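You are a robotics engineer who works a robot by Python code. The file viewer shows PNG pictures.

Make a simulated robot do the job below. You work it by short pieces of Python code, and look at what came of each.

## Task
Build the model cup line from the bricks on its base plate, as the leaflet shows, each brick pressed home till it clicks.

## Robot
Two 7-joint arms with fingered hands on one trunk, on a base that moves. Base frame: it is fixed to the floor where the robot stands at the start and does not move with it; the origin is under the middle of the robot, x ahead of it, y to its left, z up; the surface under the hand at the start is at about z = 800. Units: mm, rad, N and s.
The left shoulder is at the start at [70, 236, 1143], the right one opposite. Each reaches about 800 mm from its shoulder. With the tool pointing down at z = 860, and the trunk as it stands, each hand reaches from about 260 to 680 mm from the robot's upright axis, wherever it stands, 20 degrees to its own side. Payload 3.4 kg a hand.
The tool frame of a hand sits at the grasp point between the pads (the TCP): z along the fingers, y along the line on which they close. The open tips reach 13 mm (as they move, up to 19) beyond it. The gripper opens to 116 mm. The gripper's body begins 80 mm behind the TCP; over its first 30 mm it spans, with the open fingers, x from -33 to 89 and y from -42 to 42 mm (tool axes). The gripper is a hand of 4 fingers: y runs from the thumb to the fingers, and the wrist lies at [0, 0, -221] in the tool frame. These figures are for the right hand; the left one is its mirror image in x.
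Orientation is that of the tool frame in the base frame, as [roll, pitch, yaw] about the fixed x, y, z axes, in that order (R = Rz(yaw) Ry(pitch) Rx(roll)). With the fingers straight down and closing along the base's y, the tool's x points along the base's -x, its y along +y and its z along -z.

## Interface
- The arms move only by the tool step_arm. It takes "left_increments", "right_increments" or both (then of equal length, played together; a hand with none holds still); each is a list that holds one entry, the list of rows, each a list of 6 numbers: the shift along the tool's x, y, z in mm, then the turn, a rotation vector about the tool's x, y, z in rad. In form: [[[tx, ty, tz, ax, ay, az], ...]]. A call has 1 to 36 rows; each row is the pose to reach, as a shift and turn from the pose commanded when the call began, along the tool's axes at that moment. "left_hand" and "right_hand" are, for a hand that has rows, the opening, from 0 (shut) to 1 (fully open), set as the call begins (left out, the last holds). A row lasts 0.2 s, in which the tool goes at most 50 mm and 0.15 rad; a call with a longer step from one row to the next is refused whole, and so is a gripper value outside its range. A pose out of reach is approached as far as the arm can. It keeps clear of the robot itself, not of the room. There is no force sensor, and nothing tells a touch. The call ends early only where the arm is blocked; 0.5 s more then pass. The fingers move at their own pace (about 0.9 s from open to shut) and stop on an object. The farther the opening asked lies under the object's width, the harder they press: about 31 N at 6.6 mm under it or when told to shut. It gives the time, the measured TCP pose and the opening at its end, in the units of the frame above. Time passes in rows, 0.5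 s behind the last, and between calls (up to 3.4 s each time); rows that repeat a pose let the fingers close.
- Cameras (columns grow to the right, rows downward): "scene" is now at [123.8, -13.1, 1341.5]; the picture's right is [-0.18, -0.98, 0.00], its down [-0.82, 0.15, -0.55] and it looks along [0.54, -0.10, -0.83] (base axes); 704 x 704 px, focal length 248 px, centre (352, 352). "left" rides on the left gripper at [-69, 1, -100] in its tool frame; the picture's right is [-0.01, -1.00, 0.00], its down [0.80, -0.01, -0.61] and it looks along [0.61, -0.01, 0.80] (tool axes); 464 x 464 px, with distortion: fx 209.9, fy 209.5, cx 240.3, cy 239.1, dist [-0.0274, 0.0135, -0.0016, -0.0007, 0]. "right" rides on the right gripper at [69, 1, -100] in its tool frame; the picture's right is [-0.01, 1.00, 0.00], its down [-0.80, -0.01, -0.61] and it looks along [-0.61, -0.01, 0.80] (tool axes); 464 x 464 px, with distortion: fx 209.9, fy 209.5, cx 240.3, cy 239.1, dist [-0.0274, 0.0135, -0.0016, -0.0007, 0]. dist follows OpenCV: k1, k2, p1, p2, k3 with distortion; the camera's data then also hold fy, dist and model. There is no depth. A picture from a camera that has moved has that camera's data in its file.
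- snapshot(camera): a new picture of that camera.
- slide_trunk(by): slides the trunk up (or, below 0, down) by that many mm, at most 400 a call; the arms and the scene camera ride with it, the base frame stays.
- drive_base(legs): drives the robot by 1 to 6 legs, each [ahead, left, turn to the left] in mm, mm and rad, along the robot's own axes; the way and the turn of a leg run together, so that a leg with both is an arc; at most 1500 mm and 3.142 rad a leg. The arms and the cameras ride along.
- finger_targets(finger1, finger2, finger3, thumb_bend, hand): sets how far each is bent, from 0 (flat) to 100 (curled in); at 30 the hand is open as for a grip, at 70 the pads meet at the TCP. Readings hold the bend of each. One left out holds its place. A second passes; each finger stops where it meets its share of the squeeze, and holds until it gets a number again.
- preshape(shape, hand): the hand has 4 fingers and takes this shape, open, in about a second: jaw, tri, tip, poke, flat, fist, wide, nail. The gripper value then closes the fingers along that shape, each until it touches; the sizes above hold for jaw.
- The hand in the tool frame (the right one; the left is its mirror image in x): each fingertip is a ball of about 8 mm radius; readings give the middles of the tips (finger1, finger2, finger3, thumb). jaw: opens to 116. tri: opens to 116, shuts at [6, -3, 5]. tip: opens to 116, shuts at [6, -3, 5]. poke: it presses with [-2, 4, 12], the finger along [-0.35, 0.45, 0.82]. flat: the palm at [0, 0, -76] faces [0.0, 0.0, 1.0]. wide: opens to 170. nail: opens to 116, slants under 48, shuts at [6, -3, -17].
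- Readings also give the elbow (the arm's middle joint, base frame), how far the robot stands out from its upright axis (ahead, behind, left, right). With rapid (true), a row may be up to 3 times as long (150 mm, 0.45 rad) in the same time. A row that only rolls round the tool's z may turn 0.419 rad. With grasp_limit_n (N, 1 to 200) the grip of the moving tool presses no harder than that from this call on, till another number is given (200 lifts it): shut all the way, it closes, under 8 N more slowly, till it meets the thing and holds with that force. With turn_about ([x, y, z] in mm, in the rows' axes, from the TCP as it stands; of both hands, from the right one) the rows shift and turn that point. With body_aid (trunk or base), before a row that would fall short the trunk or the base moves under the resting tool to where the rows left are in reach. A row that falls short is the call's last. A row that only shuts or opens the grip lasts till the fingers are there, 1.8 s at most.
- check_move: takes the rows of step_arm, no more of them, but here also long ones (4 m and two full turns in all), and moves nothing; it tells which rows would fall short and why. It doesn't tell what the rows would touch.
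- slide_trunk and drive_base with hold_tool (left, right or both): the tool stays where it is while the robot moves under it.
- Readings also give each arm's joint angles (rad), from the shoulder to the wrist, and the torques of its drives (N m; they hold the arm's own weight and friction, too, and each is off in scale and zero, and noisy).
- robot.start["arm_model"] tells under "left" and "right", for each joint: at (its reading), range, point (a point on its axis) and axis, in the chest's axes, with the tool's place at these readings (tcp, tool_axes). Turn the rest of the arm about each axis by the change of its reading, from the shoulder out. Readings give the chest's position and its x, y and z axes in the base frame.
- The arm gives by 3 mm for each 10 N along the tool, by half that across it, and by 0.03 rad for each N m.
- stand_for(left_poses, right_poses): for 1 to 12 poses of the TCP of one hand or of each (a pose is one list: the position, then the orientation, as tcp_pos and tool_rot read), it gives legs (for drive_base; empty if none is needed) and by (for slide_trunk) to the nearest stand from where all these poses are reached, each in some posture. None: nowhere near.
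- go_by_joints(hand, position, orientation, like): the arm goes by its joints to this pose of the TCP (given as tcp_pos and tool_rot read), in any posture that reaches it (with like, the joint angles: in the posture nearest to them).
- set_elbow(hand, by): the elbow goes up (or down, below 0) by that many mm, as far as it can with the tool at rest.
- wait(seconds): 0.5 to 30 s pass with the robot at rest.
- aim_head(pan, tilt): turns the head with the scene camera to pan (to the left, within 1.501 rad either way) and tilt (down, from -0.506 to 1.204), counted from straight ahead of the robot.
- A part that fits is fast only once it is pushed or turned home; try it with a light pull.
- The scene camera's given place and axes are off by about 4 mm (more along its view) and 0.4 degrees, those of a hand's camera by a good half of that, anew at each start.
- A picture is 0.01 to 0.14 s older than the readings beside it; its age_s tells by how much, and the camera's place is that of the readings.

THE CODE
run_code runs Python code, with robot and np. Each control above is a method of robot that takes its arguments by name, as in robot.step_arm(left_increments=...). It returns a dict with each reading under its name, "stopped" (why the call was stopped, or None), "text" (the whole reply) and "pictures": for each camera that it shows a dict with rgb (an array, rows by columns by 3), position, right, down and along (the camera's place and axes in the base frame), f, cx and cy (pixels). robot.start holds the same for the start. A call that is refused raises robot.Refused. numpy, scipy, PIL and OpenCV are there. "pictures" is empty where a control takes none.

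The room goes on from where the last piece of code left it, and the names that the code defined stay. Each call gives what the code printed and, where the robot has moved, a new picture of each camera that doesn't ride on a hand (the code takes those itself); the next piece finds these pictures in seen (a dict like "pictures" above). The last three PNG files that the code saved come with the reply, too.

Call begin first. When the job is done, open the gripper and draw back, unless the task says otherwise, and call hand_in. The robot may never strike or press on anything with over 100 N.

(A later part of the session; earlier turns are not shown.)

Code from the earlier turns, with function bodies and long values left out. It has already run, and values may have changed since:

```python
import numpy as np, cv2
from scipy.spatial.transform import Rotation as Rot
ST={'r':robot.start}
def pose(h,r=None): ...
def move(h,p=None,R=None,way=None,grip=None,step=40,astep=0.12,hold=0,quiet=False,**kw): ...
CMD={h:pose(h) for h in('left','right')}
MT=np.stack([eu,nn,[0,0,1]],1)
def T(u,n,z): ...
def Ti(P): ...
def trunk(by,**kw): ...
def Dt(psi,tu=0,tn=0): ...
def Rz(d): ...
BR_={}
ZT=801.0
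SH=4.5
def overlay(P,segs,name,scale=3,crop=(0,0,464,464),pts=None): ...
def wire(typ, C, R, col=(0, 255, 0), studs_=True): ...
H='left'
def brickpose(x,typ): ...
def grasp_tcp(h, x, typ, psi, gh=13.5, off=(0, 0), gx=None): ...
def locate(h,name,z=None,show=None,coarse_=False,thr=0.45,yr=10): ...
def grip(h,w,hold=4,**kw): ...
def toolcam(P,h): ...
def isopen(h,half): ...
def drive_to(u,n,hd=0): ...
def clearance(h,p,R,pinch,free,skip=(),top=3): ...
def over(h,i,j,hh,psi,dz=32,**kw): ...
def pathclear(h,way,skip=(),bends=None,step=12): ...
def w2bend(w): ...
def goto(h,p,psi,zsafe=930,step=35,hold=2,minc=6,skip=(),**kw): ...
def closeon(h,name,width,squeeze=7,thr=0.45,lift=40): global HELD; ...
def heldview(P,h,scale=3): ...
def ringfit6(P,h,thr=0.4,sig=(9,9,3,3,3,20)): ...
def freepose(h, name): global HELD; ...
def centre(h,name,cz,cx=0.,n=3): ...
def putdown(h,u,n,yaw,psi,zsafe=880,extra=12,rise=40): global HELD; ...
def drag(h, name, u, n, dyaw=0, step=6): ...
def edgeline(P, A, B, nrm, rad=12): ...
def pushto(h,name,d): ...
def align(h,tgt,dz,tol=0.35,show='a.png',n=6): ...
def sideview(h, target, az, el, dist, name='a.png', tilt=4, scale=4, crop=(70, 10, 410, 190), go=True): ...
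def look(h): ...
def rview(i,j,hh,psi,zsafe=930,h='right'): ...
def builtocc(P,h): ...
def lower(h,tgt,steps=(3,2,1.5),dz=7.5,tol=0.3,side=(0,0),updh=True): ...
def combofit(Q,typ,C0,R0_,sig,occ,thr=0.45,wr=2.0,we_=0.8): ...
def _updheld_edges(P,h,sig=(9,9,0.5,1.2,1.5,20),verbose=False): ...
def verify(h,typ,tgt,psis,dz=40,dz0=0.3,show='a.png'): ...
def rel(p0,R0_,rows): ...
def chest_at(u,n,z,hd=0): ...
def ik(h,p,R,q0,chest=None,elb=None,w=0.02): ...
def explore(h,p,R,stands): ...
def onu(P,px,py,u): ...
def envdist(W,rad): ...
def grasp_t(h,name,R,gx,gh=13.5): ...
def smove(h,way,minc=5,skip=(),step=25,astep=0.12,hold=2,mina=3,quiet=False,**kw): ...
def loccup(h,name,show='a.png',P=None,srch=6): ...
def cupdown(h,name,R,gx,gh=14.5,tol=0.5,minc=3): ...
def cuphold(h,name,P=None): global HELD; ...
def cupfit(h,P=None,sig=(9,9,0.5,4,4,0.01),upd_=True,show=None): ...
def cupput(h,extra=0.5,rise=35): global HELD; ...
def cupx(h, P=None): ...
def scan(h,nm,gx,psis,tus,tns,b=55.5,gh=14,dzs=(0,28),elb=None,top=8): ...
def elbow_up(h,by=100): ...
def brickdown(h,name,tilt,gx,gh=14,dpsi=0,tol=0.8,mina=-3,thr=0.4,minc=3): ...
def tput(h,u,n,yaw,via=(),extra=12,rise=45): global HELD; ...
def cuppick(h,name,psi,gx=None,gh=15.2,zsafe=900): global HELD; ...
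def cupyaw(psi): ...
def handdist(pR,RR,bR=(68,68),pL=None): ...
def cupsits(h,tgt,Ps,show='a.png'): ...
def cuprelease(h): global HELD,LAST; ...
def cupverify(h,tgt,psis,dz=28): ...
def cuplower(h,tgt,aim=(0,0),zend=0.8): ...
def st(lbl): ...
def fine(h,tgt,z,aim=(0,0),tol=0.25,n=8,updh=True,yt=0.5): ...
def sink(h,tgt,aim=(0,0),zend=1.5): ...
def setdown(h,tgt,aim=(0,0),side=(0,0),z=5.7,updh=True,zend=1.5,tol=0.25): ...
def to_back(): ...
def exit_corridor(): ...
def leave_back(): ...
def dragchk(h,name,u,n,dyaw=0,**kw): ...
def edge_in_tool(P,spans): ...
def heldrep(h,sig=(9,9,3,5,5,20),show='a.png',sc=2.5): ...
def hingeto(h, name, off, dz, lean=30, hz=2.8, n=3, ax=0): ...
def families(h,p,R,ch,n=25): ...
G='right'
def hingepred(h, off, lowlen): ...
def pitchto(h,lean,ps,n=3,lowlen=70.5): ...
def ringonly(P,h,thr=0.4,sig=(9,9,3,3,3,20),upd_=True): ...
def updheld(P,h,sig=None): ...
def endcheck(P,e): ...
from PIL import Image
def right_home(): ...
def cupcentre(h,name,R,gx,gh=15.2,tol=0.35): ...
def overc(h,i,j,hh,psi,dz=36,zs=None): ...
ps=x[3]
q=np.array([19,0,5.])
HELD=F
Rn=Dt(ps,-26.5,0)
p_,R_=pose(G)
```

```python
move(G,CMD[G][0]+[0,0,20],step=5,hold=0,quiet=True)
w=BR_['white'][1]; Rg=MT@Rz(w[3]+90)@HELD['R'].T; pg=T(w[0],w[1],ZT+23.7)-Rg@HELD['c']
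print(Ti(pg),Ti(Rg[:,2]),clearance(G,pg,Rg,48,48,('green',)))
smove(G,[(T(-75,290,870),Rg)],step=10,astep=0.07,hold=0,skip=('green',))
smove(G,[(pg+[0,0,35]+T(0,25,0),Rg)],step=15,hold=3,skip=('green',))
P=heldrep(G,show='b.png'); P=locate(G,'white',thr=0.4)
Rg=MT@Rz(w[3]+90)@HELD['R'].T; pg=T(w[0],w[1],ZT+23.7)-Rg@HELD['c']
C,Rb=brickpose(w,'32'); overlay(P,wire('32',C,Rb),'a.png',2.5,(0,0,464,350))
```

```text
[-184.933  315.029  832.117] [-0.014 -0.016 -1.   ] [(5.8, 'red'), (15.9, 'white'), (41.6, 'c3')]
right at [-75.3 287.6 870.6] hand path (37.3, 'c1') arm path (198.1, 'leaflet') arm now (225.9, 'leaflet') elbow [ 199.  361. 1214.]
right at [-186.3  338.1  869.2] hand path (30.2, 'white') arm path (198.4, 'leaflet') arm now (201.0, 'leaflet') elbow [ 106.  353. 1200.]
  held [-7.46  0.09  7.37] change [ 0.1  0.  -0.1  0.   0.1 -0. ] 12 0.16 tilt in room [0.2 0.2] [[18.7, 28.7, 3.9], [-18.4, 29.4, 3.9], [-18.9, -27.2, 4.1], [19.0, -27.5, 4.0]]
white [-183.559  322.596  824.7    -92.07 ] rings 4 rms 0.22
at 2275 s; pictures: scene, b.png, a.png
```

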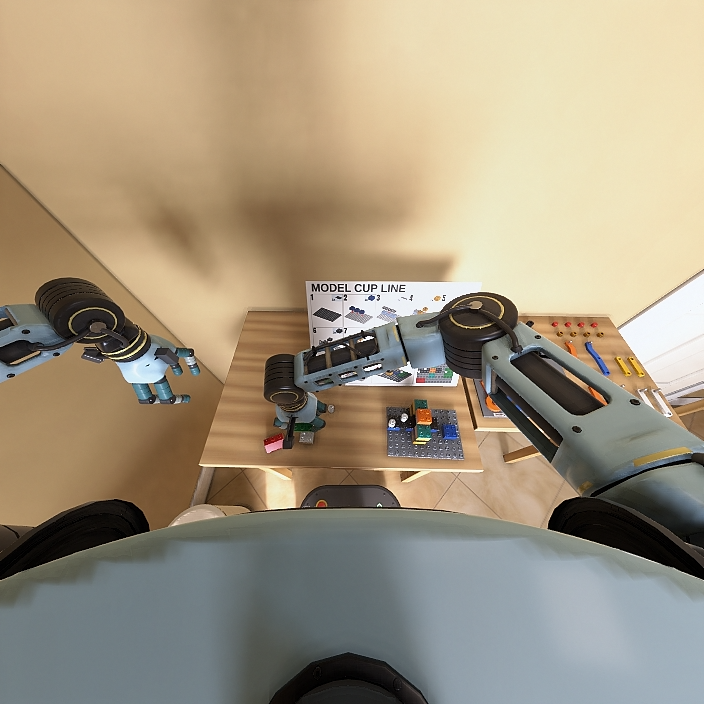

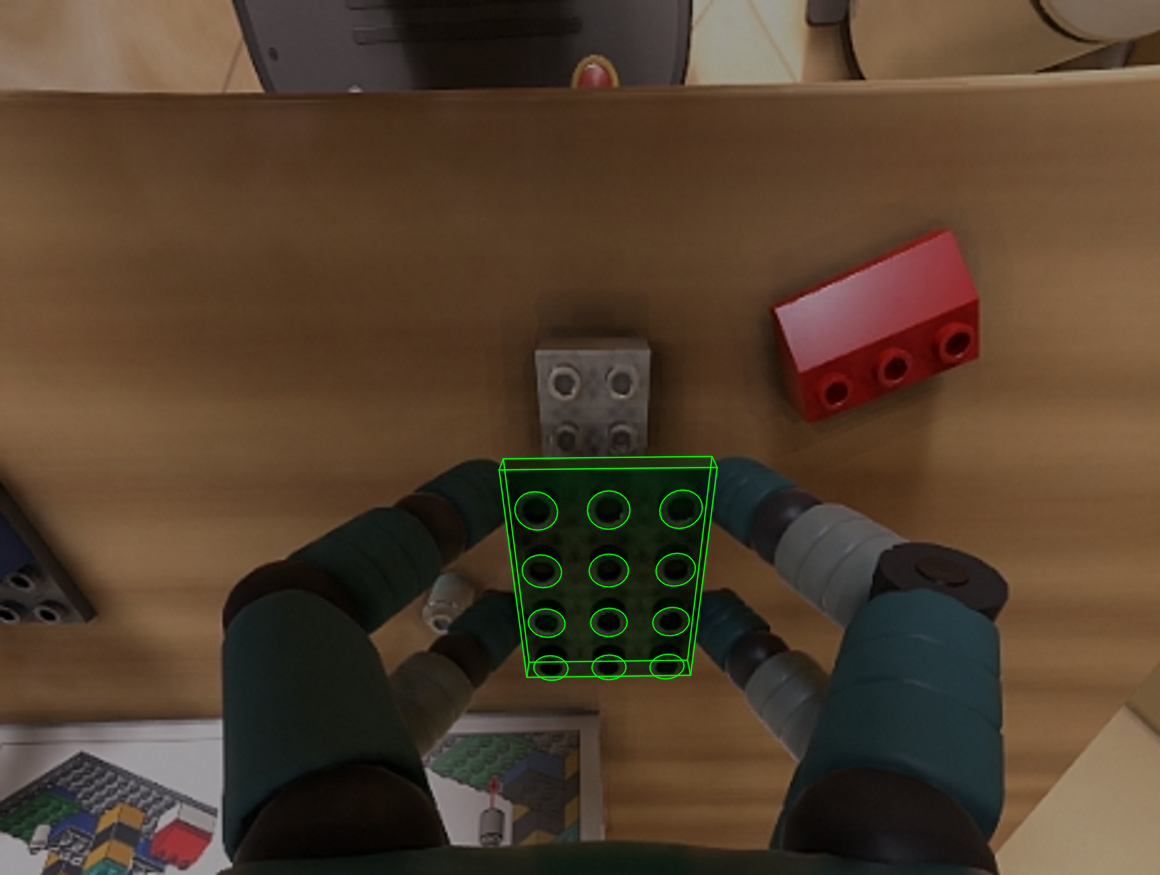

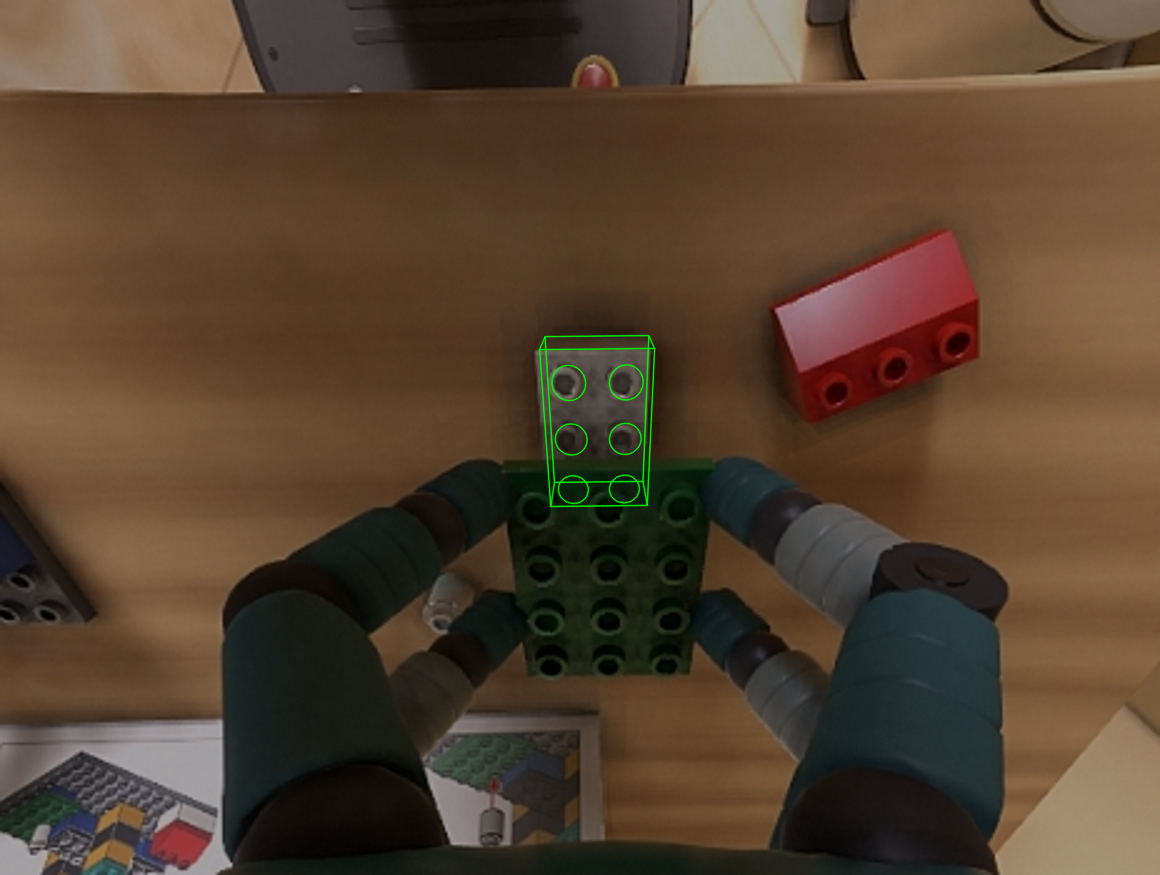

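```python
w=BR_['white'][1]; Rg=MT@Rz(w[3]+90)@HELD['R'].T; pg=T(w[0],w[1],ZT+23.7)-Rg@HELD['c']; bias=CMD[G][0]-pose(G)[0]
smove(G,[(pg+bias+[0,0,20],Rg),(pg+bias+[0,0,5],Rg)],step=6,hold=3,skip=('green',))
def platebottom(h):
    p,R=pose(h); return Ti(p+R@HELD['c'])
print(platebottom(G))
for k in range(4):
    b=platebottom(G); dz=b[2]-824.5
    if dz<0.3: break
    move(G,CMD[G][0]+T(0.6*(w[0]-b[0]),0.6*(w[1]-b[1]),-min(dz,2.0)),step=1.5,hold=3,quiet=True)
    P=heldrep(G); print(platebottom(G),'lag',(pose(G)[0]-CMD[G][0]).round(1),ST['r']['right_joint torques'][:4])
```

```text
(4.4, 'white', array([-182.,  317.,  835.])) (202.6, 'leaflet', array([-182.,  317.,  835.]))
Traceback (most recent call last):
  File "code265", line 2, in <module>
    smove(G,[(pg+bias+[0,0,20],Rg),(pg+bias+[0,0,5],Rg)],step=6,hold=3,skip=('green',))
    ~~~~~^^^^^^^^^^^^^^^^^^^^^^^^^^^^^^^^^^^^^^^^^^^^^^^^^^^^^^^^^^^^^^^^^^^^^^^^^^^^^^
  File "code118", line 10, in smove
    if c[0]<minc or ca[0]<mina: print(c,ca); raise Exception('too tight')
                                             ^^^^^^^^^^^^^^^^^^^^^^^^^^^^
Exception: too tight
at 2275 s; pictures: scene
```

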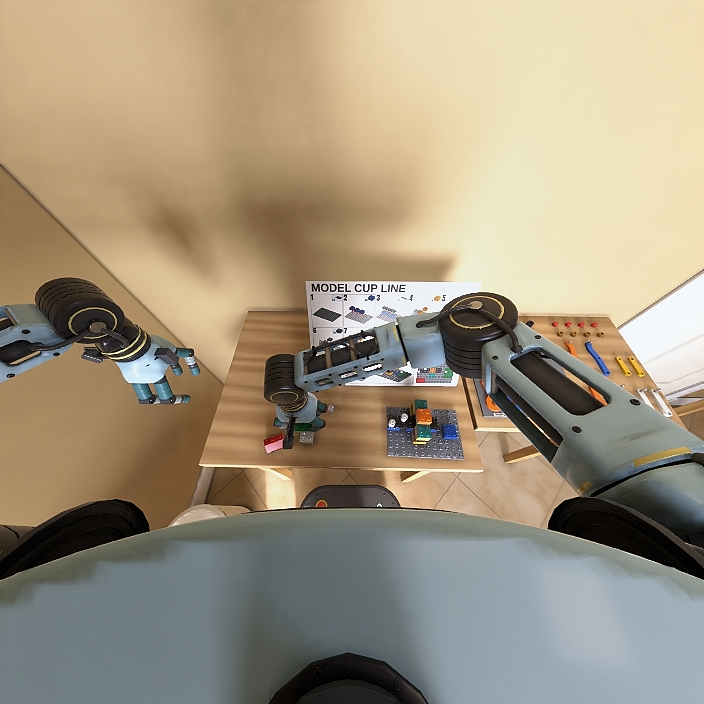

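```python
smove(G,[(pg+bias+[0,0,20],Rg),(pg+bias+[0,0,5],Rg)],step=6,hold=3,skip=('green','white'))
def platebottom(h):
    p,R=pose(h); return Ti(p+R@HELD['c'])
print(platebottom(G))
for k in range(4):
    b=platebottom(G); dz=b[2]-824.5
    if dz<0.3: break
    move(G,CMD[G][0]+T(0.6*(w[0]-b[0]),0.6*(w[1]-b[1]),-min(dz,2.0)),step=1.5,hold=3,quiet=True)
    P=heldrep(G); print(platebottom(G),'lag',(pose(G)[0]-CMD[G][0]).round(1),ST['r']['right_joint torques'][:4])
```

```text
right at [-184.1  314.6  836.3] hand path (19.2, 'red') arm path (202.6, 'leaflet') arm now (205.5, 'leaflet') elbow [  99.  345. 1177.]
[-184.081  321.908  828.788]
  held [-7.35  0.07  7.24] change [ 0.  -0.1  0.1 -0.1 -0.1 -0.1] 12 0.16 tilt in room [0.1 0.3] [[18.7, 28.7, 3.9], [-18.4, 29.4, 3.9], [-18.9, -27.2, 4.1], [19.0, -27.5, 4.0]]
[-182.978  322.623  826.82 ] lag [-1.7  1.7  1.1] [9.65, -2.23, 6.0, 1.39]
  held [-7.27  0.07  7.04] change [ 0.  -0.1  0.2  0.2 -0.   0. ] 12 0.19 tilt in room [-0.  -0.1] [[18.7, 28.7, 3.9], [-18.4, 29.4, 3.9], [-18.9, -27.2, 4.1], [19.0, -27.5, 4.0]]
[-183.199  324.072  824.832] lag [-0.3  1.1  0.9] [9.7, -2.54, 5.76, 1.42]
  held [-7.38  0.07  7.05] change [ 0.   0.1 -0.   0.2  0.1 -0. ] 12 0.15 tilt in room [ 0.  -0.3] [[18.7, 28.7, 3.9], [-18.4, 29.4, 3.9], [-18.9, -27.2, 4.1], [19.0, -27.5, 4.0]]
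[-185.291  321.729  824.118] lag [-1.1  3.4  0.5] [9.2, -3.06, 5.57, 1.7]
at 2281 s; pictures: scene, a.png
```

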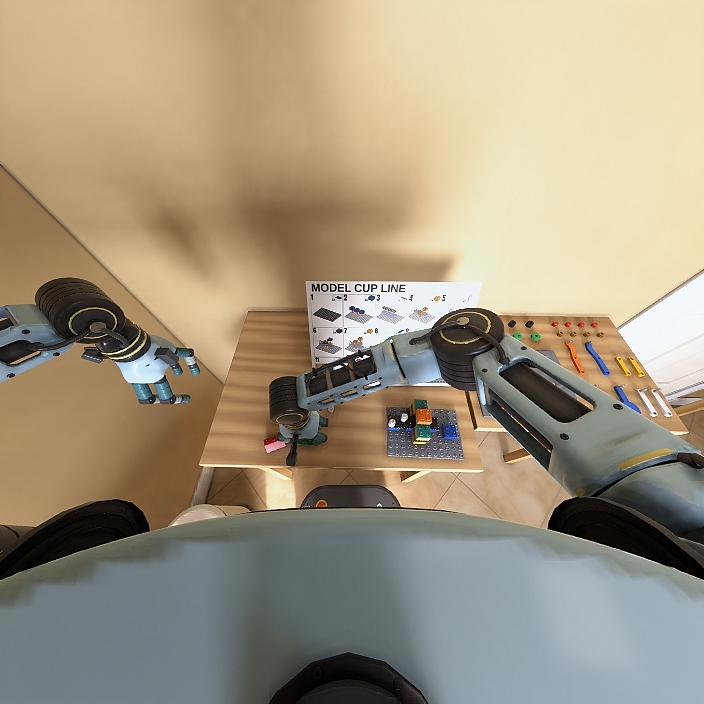

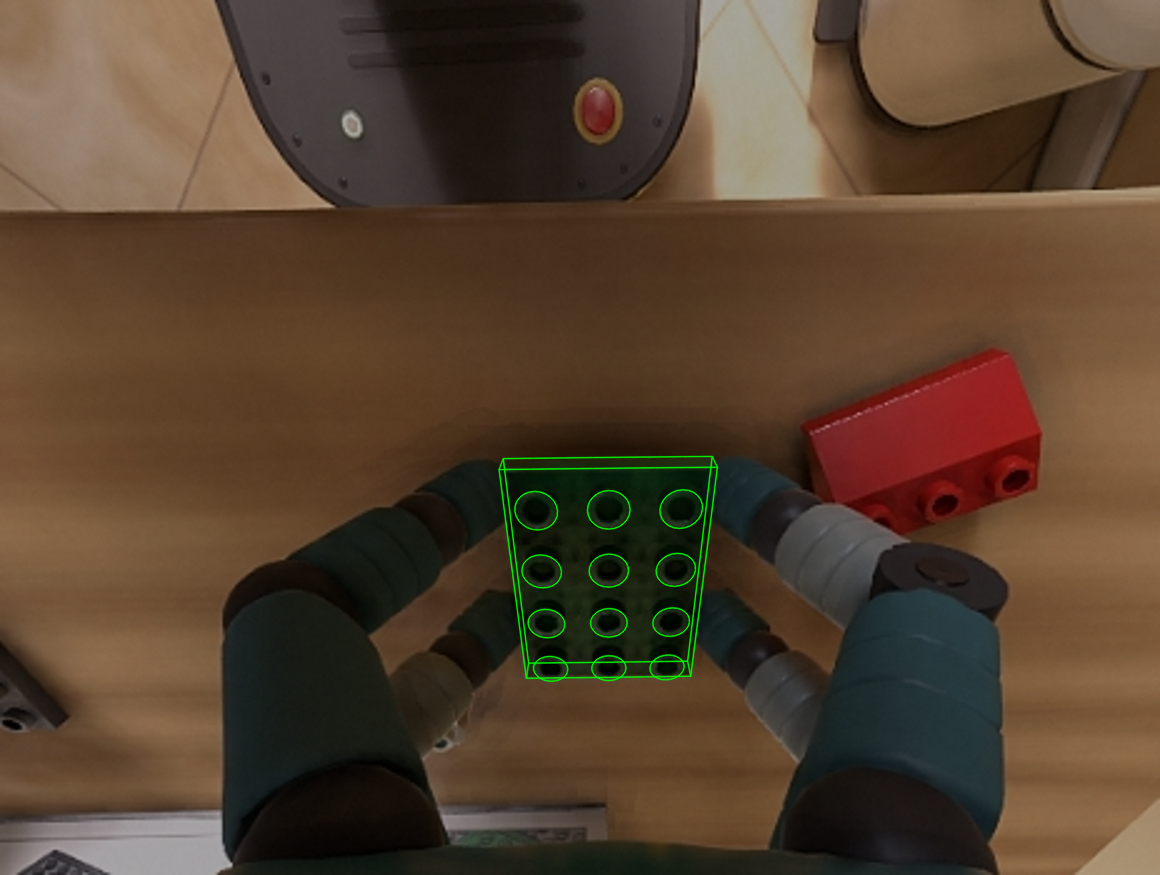

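```python
move(G,CMD[G][0]-[0,0,1.0],step=1,hold=3,quiet=True); P=heldrep(G); print(platebottom(G),ST['r']['right_joint torques'][:4])
grip(G,50,hold=4); P=heldrep(G)
grip(G,57,hold=4); P=heldrep(G); print(platebottom(G),isopen(G,24))
```

```text
held [-7.46  0.05  6.93] change [ 0.   0.1  0.1  0.  -0.2  0. ] 12 0.17 tilt in room [-0.2 -0.3] [[18.7, 28.7, 3.9], [-18.4, 29.4, 3.9], [-18.9, -27.2, 4.1], [19.0, -27.5, 4.0]]
[-185.326  321.685  824.043] [8.56, -2.73, 4.84, 1.37]
grip 50 -> 48.4 [[19.0, 32.2, 3.4], [-18.5, 32.0, 3.9], [-19.1, -31.0, 3.4], [17.9, -30.7, 3.5]] z 830.7
  held [-7.48  0.35  5.56] change [-0.3  0.1  1.4 -0.2  0.2 -0.2] 12 0.2 tilt in room [ 0.1 -0.1] [[19.0, 32.2, 3.4], [-18.5, 32.0, 3.9], [-19.1, -31.0, 3.4], [17.9, -30.7, 3.5]]
grip 57 -> 57.0 [[18.1, 35.9, 4.1], [-19.7, 36.7, 5.5], [-18.5, -37.0, 4.8], [18.9, -36.1, 5.1]] z 830.7
  held [-7.51  0.35  5.58] change [ 0.  0. -0. -0. -0. -0.] 12 0.18 tilt in room [ 0.1 -0.1] [[18.1, 35.9, 4.1], [-19.7, 36.7, 5.5], [-18.5, -37.0, 4.8], [18.9, -36.1, 5.1]]
[-184.278  323.087  824.982] True
at 2285 s; pictures: scene, a.png
```

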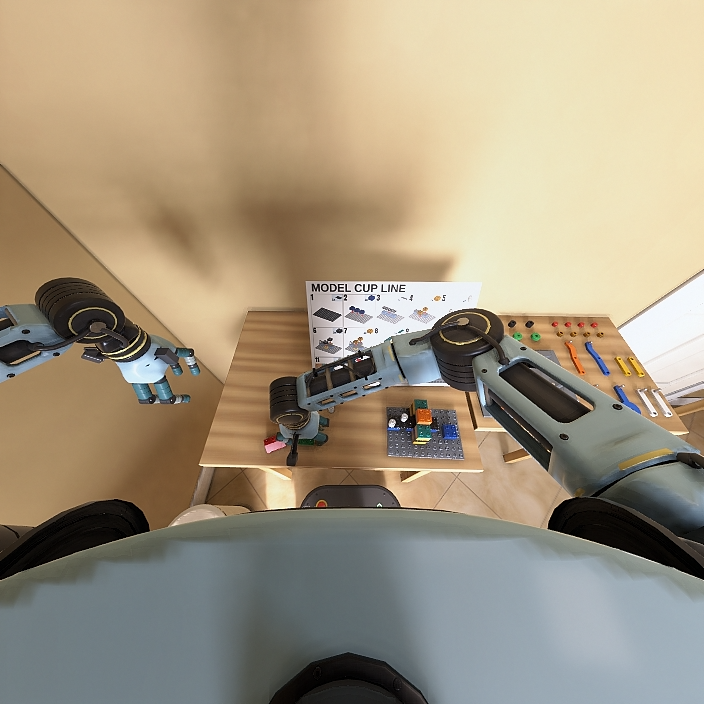

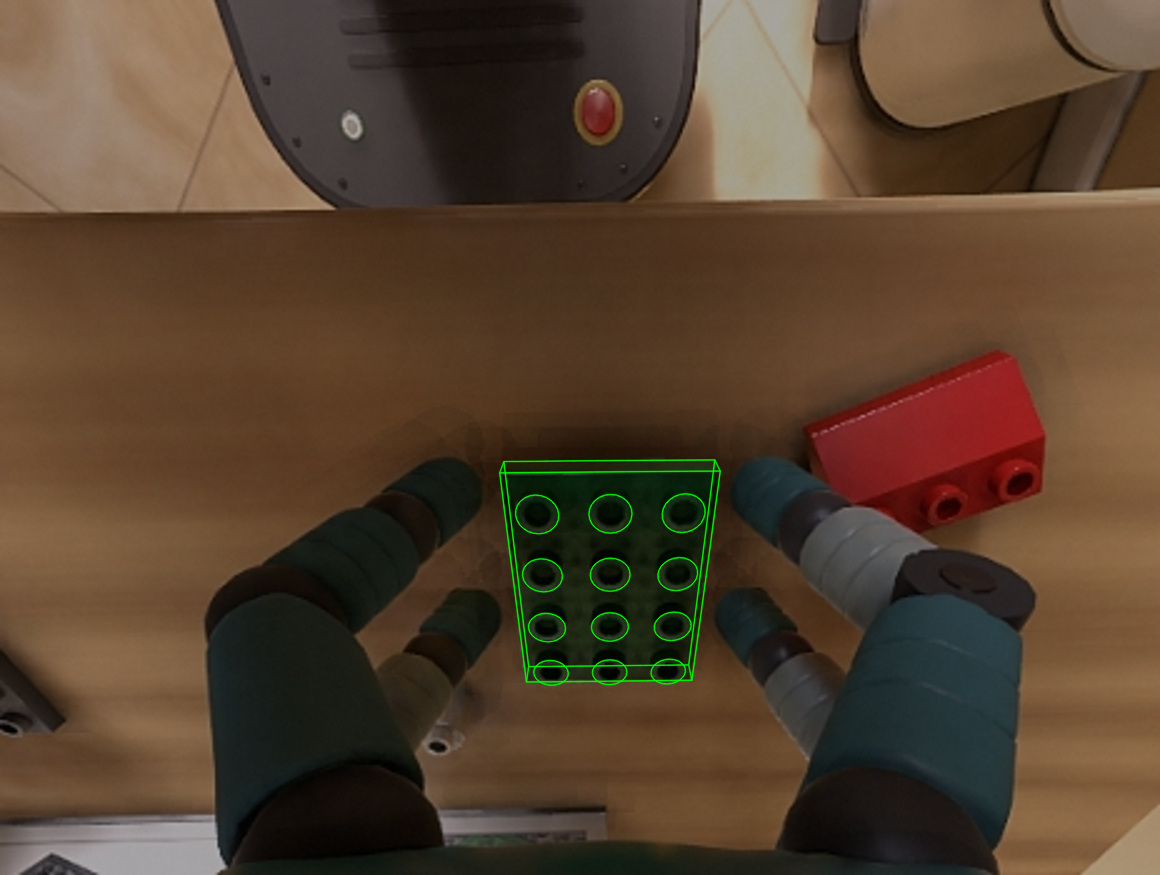

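```python
b=platebottom(G); HELD={}; ZG=ZT+23.7+6.4+SH
BR_['green']=('34',np.array([b[0],b[1],ZG,w[3]+90]))
move(G,CMD[G][0]+[0,0,45],step=8,hold=3,quiet=True)
P=locate(G,'green',z=ZG,show='b.png',thr=0.35)
right_home(); trunk(1250-ST['r']['chest position'][2]); drive_to(22,5)
```

```text
green [-184.846  322.431  835.6     -2.086] rings 12 rms 0.07
chest [50.7, 55.9, 1253.5] None
robot u,n [23.  4.] heading -0.1 None
   chest [20.2  5.7  0.1]
at 2298 s; pictures: scene, b.png
```

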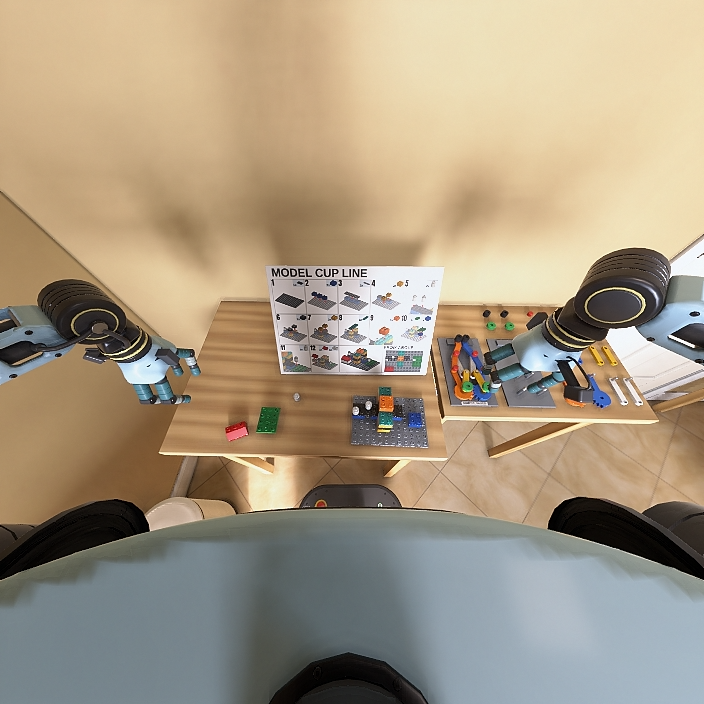

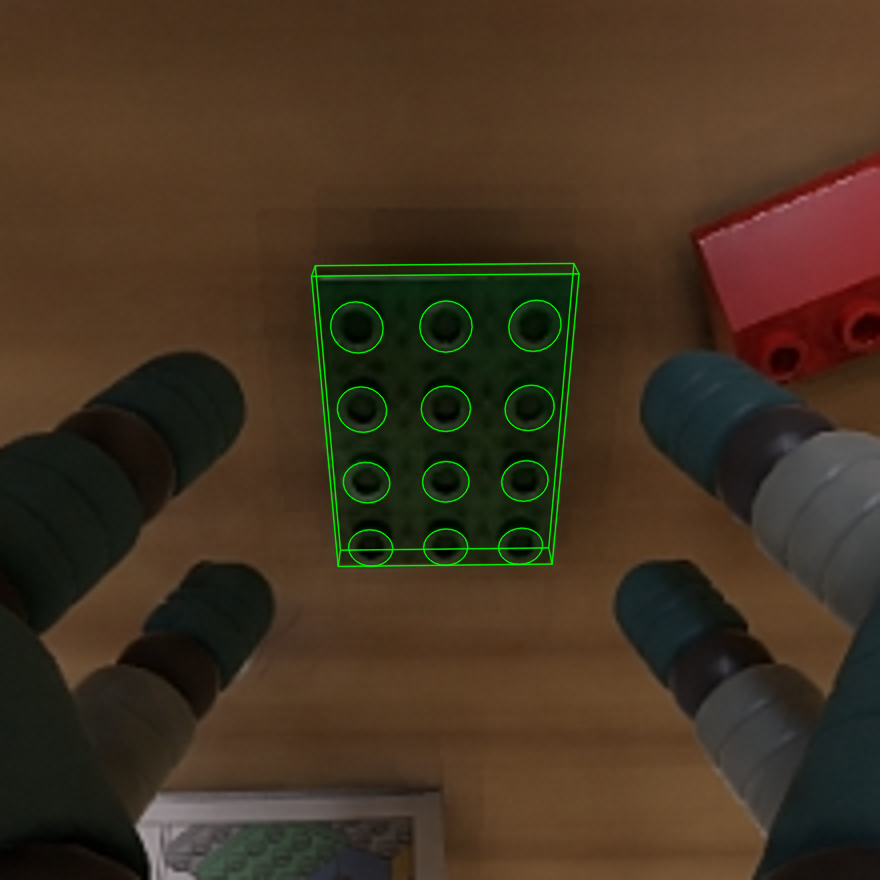

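```python
_locate0=locate; ZOVR={'green':ZG}
def locate(h,name,z=None,**k): return _locate0(h,name,z=ZOVR.get(name) if z is None else z,**k)
typ,x=BR_['green']; p,R=grasp_tcp(H,x,typ,90,2.3,(0,0),0); print(Ti(p),clearance(H,p,R,w2bend(78),w2bend(78),('green',)))
smove(H,[(p+[0,0,90],R),(p+[0,0,32],R)],step=25,grip=78/116,hold=3,skip=('green',))
P=locate(H,'green',show='b.png',coarse_=True,thr=0.35)
F,P=centre(H,'green',25)
C,Rb=brickpose(BR_['green'][1],typ); overlay(P,wire(typ,C,Rb),'a.png',2.5,(0,0,464,350))
```

```text
[-184.846  322.431  832.   ] [(15.0, 'white'), (26.2, 'c3'), (27.9, 'red')]
left at [-183.8  321.7  864.6] hand path (33.2, 'white') arm path (215.8, 'leaflet') arm now (217.3, 'leaflet') elbow [-446.  211. 1201.]
green [-184.429  321.96   835.6     -1.68 ] rings 12 rms 0.38
green [-184.426  321.957  835.6     -1.695] rings 12 rms 0.38
   in tool [-0.266 -0.32  40.766] yaw 0.0 (12, 0.4953231044632404) cmd z 864.0 read 864.6
green [-182.995  320.806  835.6     -1.757] rings 12 rms 0.47
   in tool [-0.264  0.766 24.949] yaw -0.1 (12, 0.4902986506806863) cmd z 848.2 read 849.9
green [-182.962  320.788  835.6     -1.715] rings 12 rms 0.4
   in tool [-0.289  0.917 24.916] yaw -0.1 (12, 0.4322316865684006) cmd z 848.3 read 850.0
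at 2303 s; pictures: scene, b.png, a.png
```

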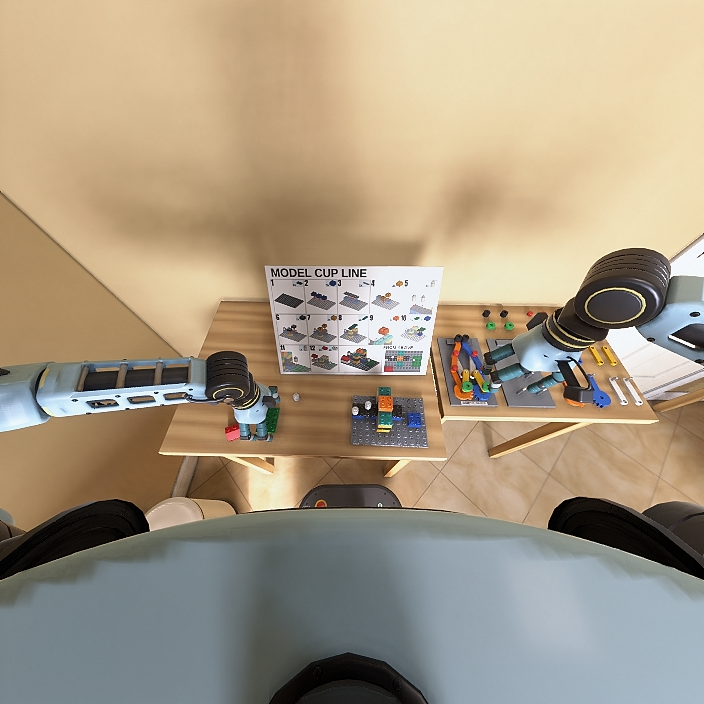

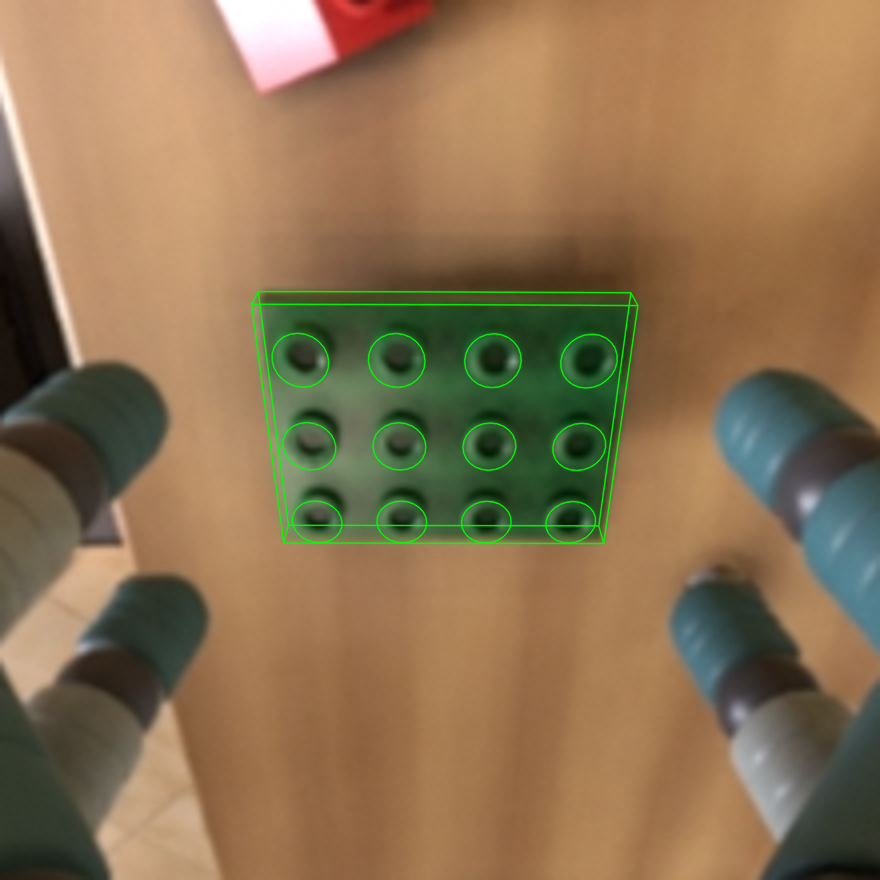

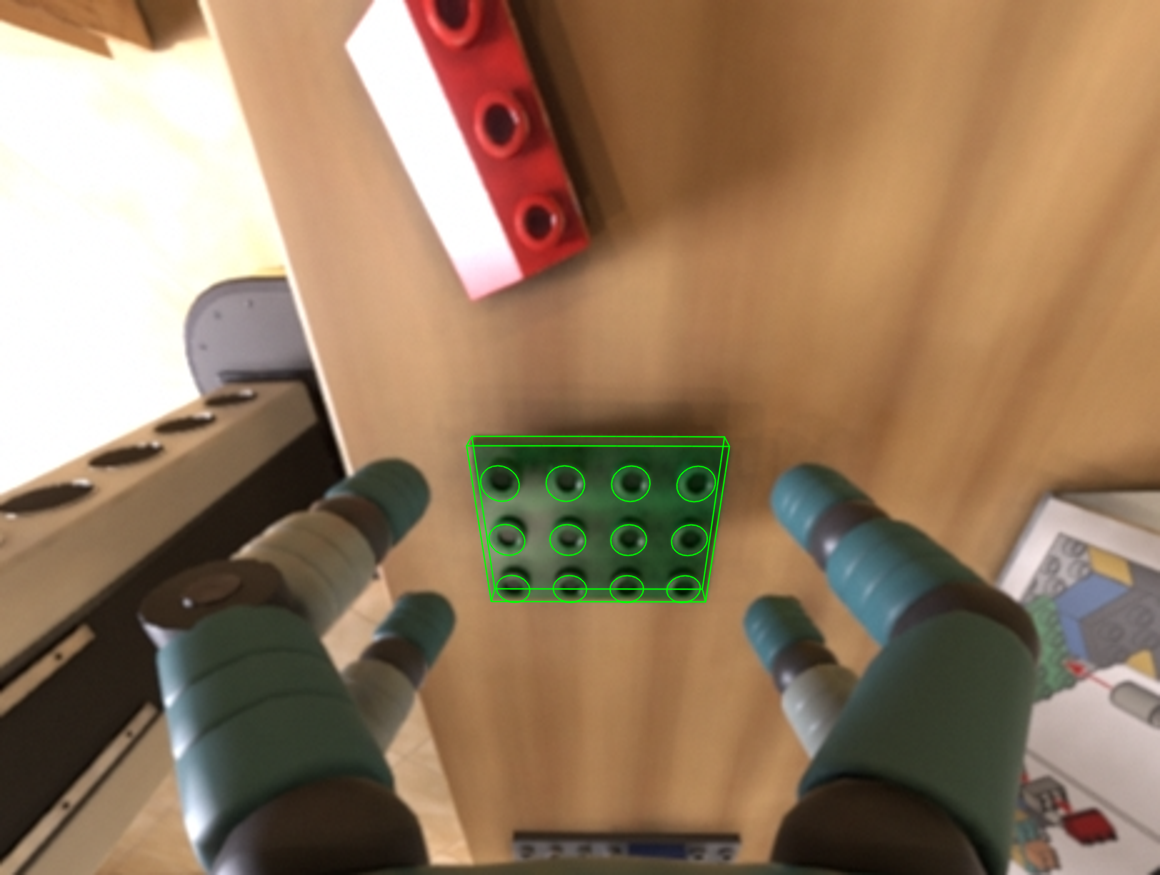

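```python
grip(H,73,hold=2)
move(H,CMD[H][0]-[0,0,14],step=5,hold=3,quiet=True)
F,P=centre(H,'green',7.4,n=5)
F,P=freepose(H,'green')
grip(H,66.5,hold=3); F,P=freepose(H,'green')
C,Rb=brickpose(BR_['green'][1],typ); overlay(P,wire(typ,C,Rb),'a.png',4,(120,120,360,300))
```

```text
grip 73 -> 71.5 [[-19.9, 44.4, 4.8], [18.7, 43.8, 4.9], [18.0, -43.8, 4.8], [-19.0, -44.0, 3.8]] z 850.4
green [-184.806  320.787  835.6     -1.722] rings 12 rms 0.38
   in tool [ 0.417 -0.177 10.397] yaw -0.2 (12, 0.41521282359020734) cmd z 834.4 read 834.3
green [-184.201  321.692  835.6     -1.853] rings 12 rms 0.39
   in tool [-0.162 -0.116  7.932] yaw 0.2 (12, 0.44866783601745686) cmd z 831.4 read 832.3
green [-185.314  322.059  835.6     -2.047] rings 12 rms 0.45
   in tool [ 0.527 -0.31   7.472] yaw -0.1 (12, 0.4365984984744074) cmd z 830.8 read 830.2
green [-185.313  322.056  835.6     -2.052] rings 12 rms 0.45
   in tool [ 0.541 -0.306  7.486] yaw -0.1 (12, 0.4342767693263721) cmd z 830.8 read 830.2
grip 66.5 -> 67.6 [[-19.4, 42.0, 4.8], [19.0, 41.9, 5.1], [19.0, -42.5, 5.4], [-18.4, -41.6, 5.0]] z 830.2
green [-185.573  321.342  835.6     -2.779] rings 12 rms 0.55
   in tool [0.397 0.366 7.698] yaw 1.0 (12, 0.4714795600078123) cmd z 830.8 read 830.2
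at 2309 s; pictures: scene, a.png
```

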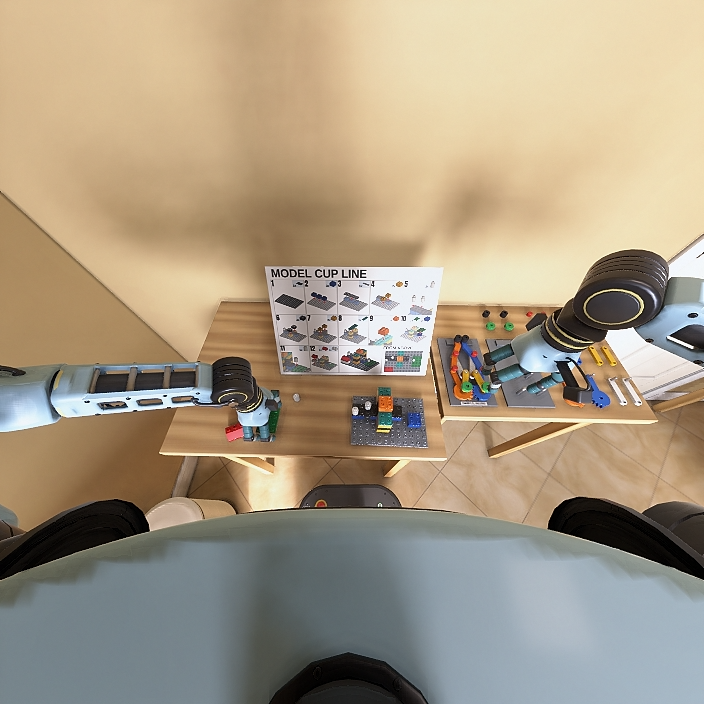

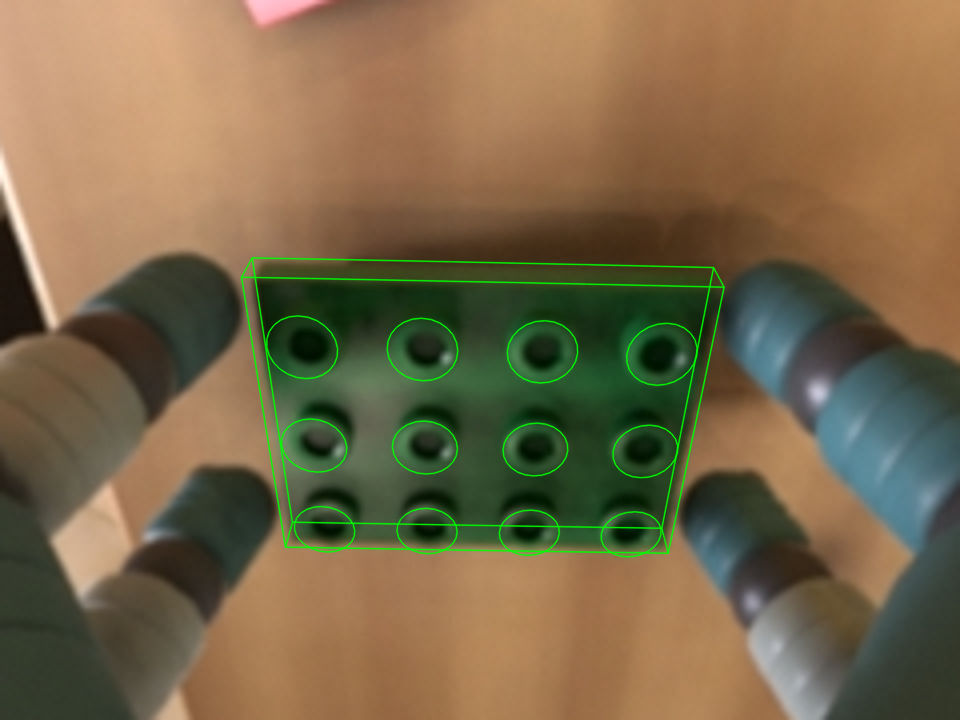

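```python
grip(H,56,hold=6); HELD=F; HELD['width']=64
P=heldrep(H,sig=(9,9,1,1,1,20))
move(H,CMD[H][0]+[0,0,5],step=2,hold=2,quiet=True); P=heldrep(H,sig=(9,9,3,3,3,20))
move(H,CMD[H][0]+[0,0,25],step=6,hold=2,quiet=True); P=heldrep(H,sig=(9,9,3,3,3,20))
```

```text
grip 56 -> 57.8 [[-18.7, 37.6, 4.4], [19.0, 38.0, 5.5], [18.9, -36.9, 4.8], [-18.9, -36.8, 4.1]] z 830.2
  held [0.66 1.15 7.15] change [ 0.3 -0.8  0.5  0.6 -0.1  1.4] 12 0.41 tilt in room [-0.4 -0.6] [[-18.7, 37.6, 4.4], [19.0, 38.0, 5.5], [18.9, -36.9, 4.8], [-18.9, -36.8, 4.1]]
  held [0.72 1.1  7.17] change [ 0.1  0.  -0.   0.1 -0.1  0. ] 12 0.39 tilt in room [-0.5 -0.7] [[-18.7, 37.6, 4.4], [19.0, 38.0, 5.5], [18.9, -36.8, 3.6], [-18.9, -36.8, 4.1]]
  held [0.72 1.09 7.16] change [-0.  0.  0.  0. -0.  0.] 12 0.39 tilt in room [-0.5 -0.8] [[-18.7, 37.6, 4.4], [19.0, 38.0, 5.5], [18.9, -36.8, 3.6], [-18.9, -36.8, 4.1]]
at 2314 s; pictures: scene, a.png
```

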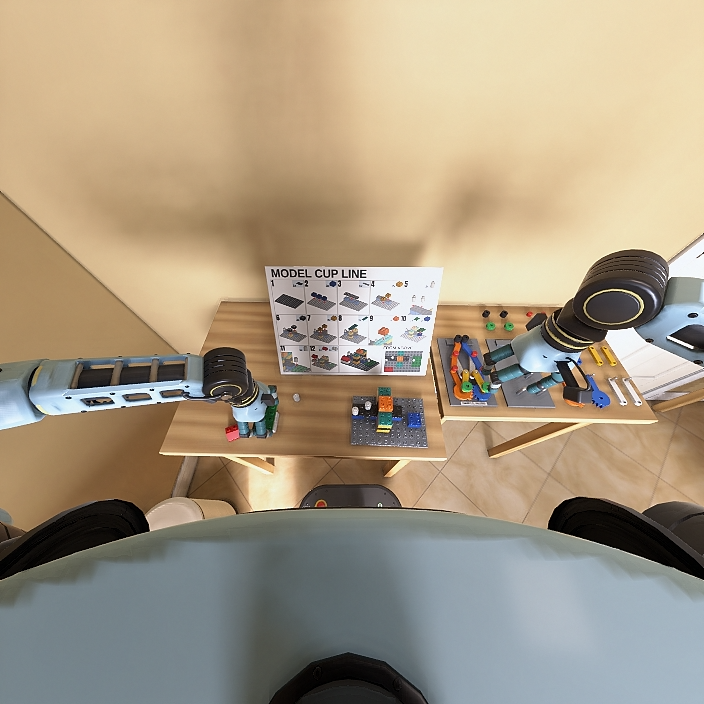

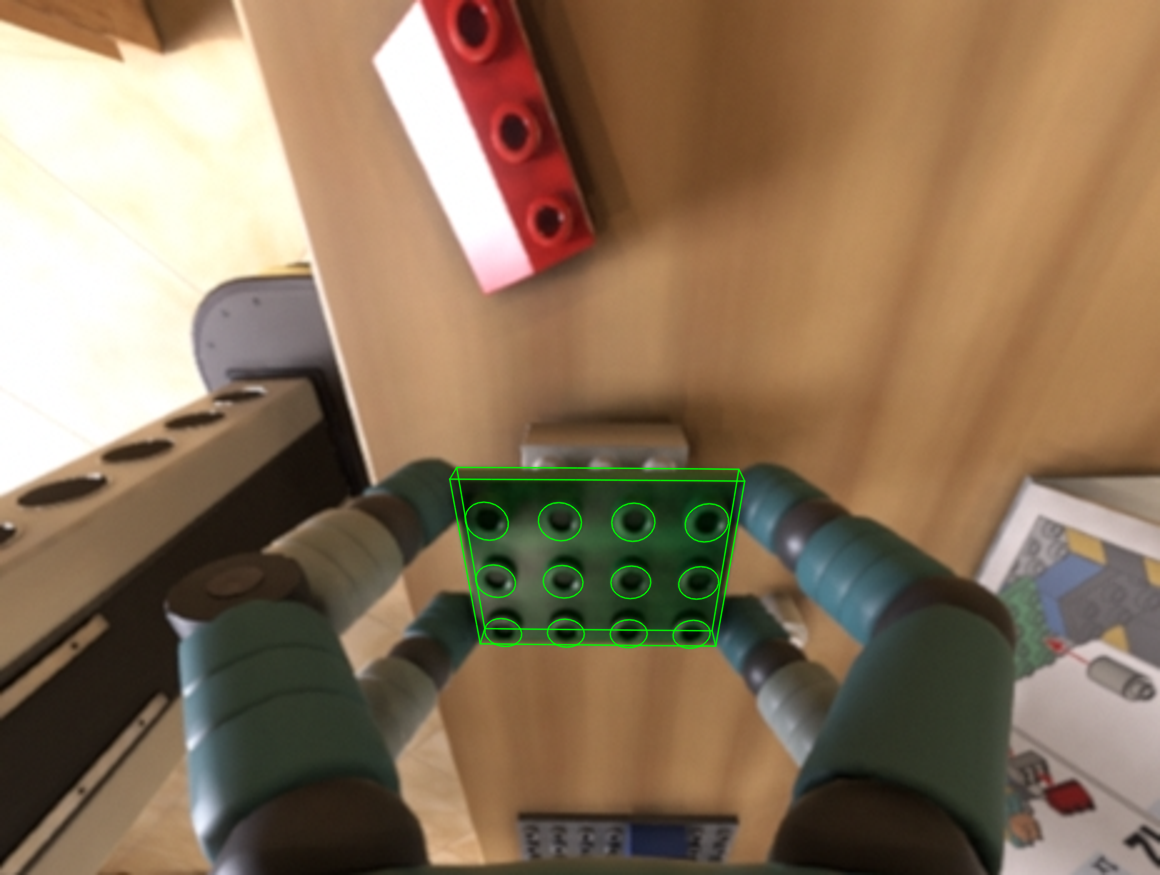

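```python
res=[]; ims=[]; GP={}
for ps_ in (135,180,45,0):
    goto(H,T(-170,345,900),ps_,900,quiet=True,hold=2,skip=('green',)); P=look(H); GP[ps_]=P; keep=(HELD['c'].copy(),HELD['R'].copy())
    o=ringonly(P,H,sig=(9,9,3,3,3,20)); print(ps_,'rings',o,np.degrees(Rot.from_matrix(keep[1].T@HELD['R']).as_rotvec()).round(2))
    ims.append(overlay(toolcam(P,H),wire('34',HELD['c'],HELD['R']),None,4,(160,165,320,285)))
    HELD['c'],HELD['R']=keep[0].copy(),keep[1].copy()
    x6=ringfit6(P,H); print('    +edges',HELD['c'].round(2),x6[0].round(2),round(x6[2],2)); HELD['c'],HELD['R']=keep
Image.fromarray(np.vstack([np.hstack(ims[:2]),np.hstack(ims[2:])])).save('a.png')
```

```text
135 rings (array([0.68, 1.2 , 7.59]), array([-0.05, -0.11, -0.43, -0.58, -0.45, -0.21]), 12, 0.13) [-0.58 -0.45 -0.21]
    +edges [0.88 1.12 7.79] [ 0.15 -0.03 -0.63 -0.12 -0.25 -0.13] 0.3
180 rings (array([0.28, 1.07, 7.35]), array([-0.44,  0.03, -0.19, -0.9 , -0.26, -0.45]), 12, 0.1) [-0.9  -0.26 -0.45]
    +edges [0.82 1.   7.82] [ 0.09  0.08 -0.66 -0.5  -0.14 -0.35] 0.43
45 rings (array([1.36, 1.01, 7.64]), array([ 0.64,  0.07, -0.49,  0.48, -0.89, -0.48]), 12, 0.31) [ 0.48 -0.89 -0.48]
    +edges [0.91 1.02 7.32] [ 0.19  0.07 -0.16  0.42 -0.21 -0.38] 0.44
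0 rings (array([0.71, 0.91, 7.3 ]), array([-0.01,  0.18, -0.15, -0.87, -0.27, -0.56]), 12, 0.11) [-0.87 -0.27 -0.56]
    +edges [0.77 0.92 7.49] [ 0.05  0.17 -0.33 -0.84  0.18 -0.59] 0.24
at 2324 s; pictures: scene, a.png
```

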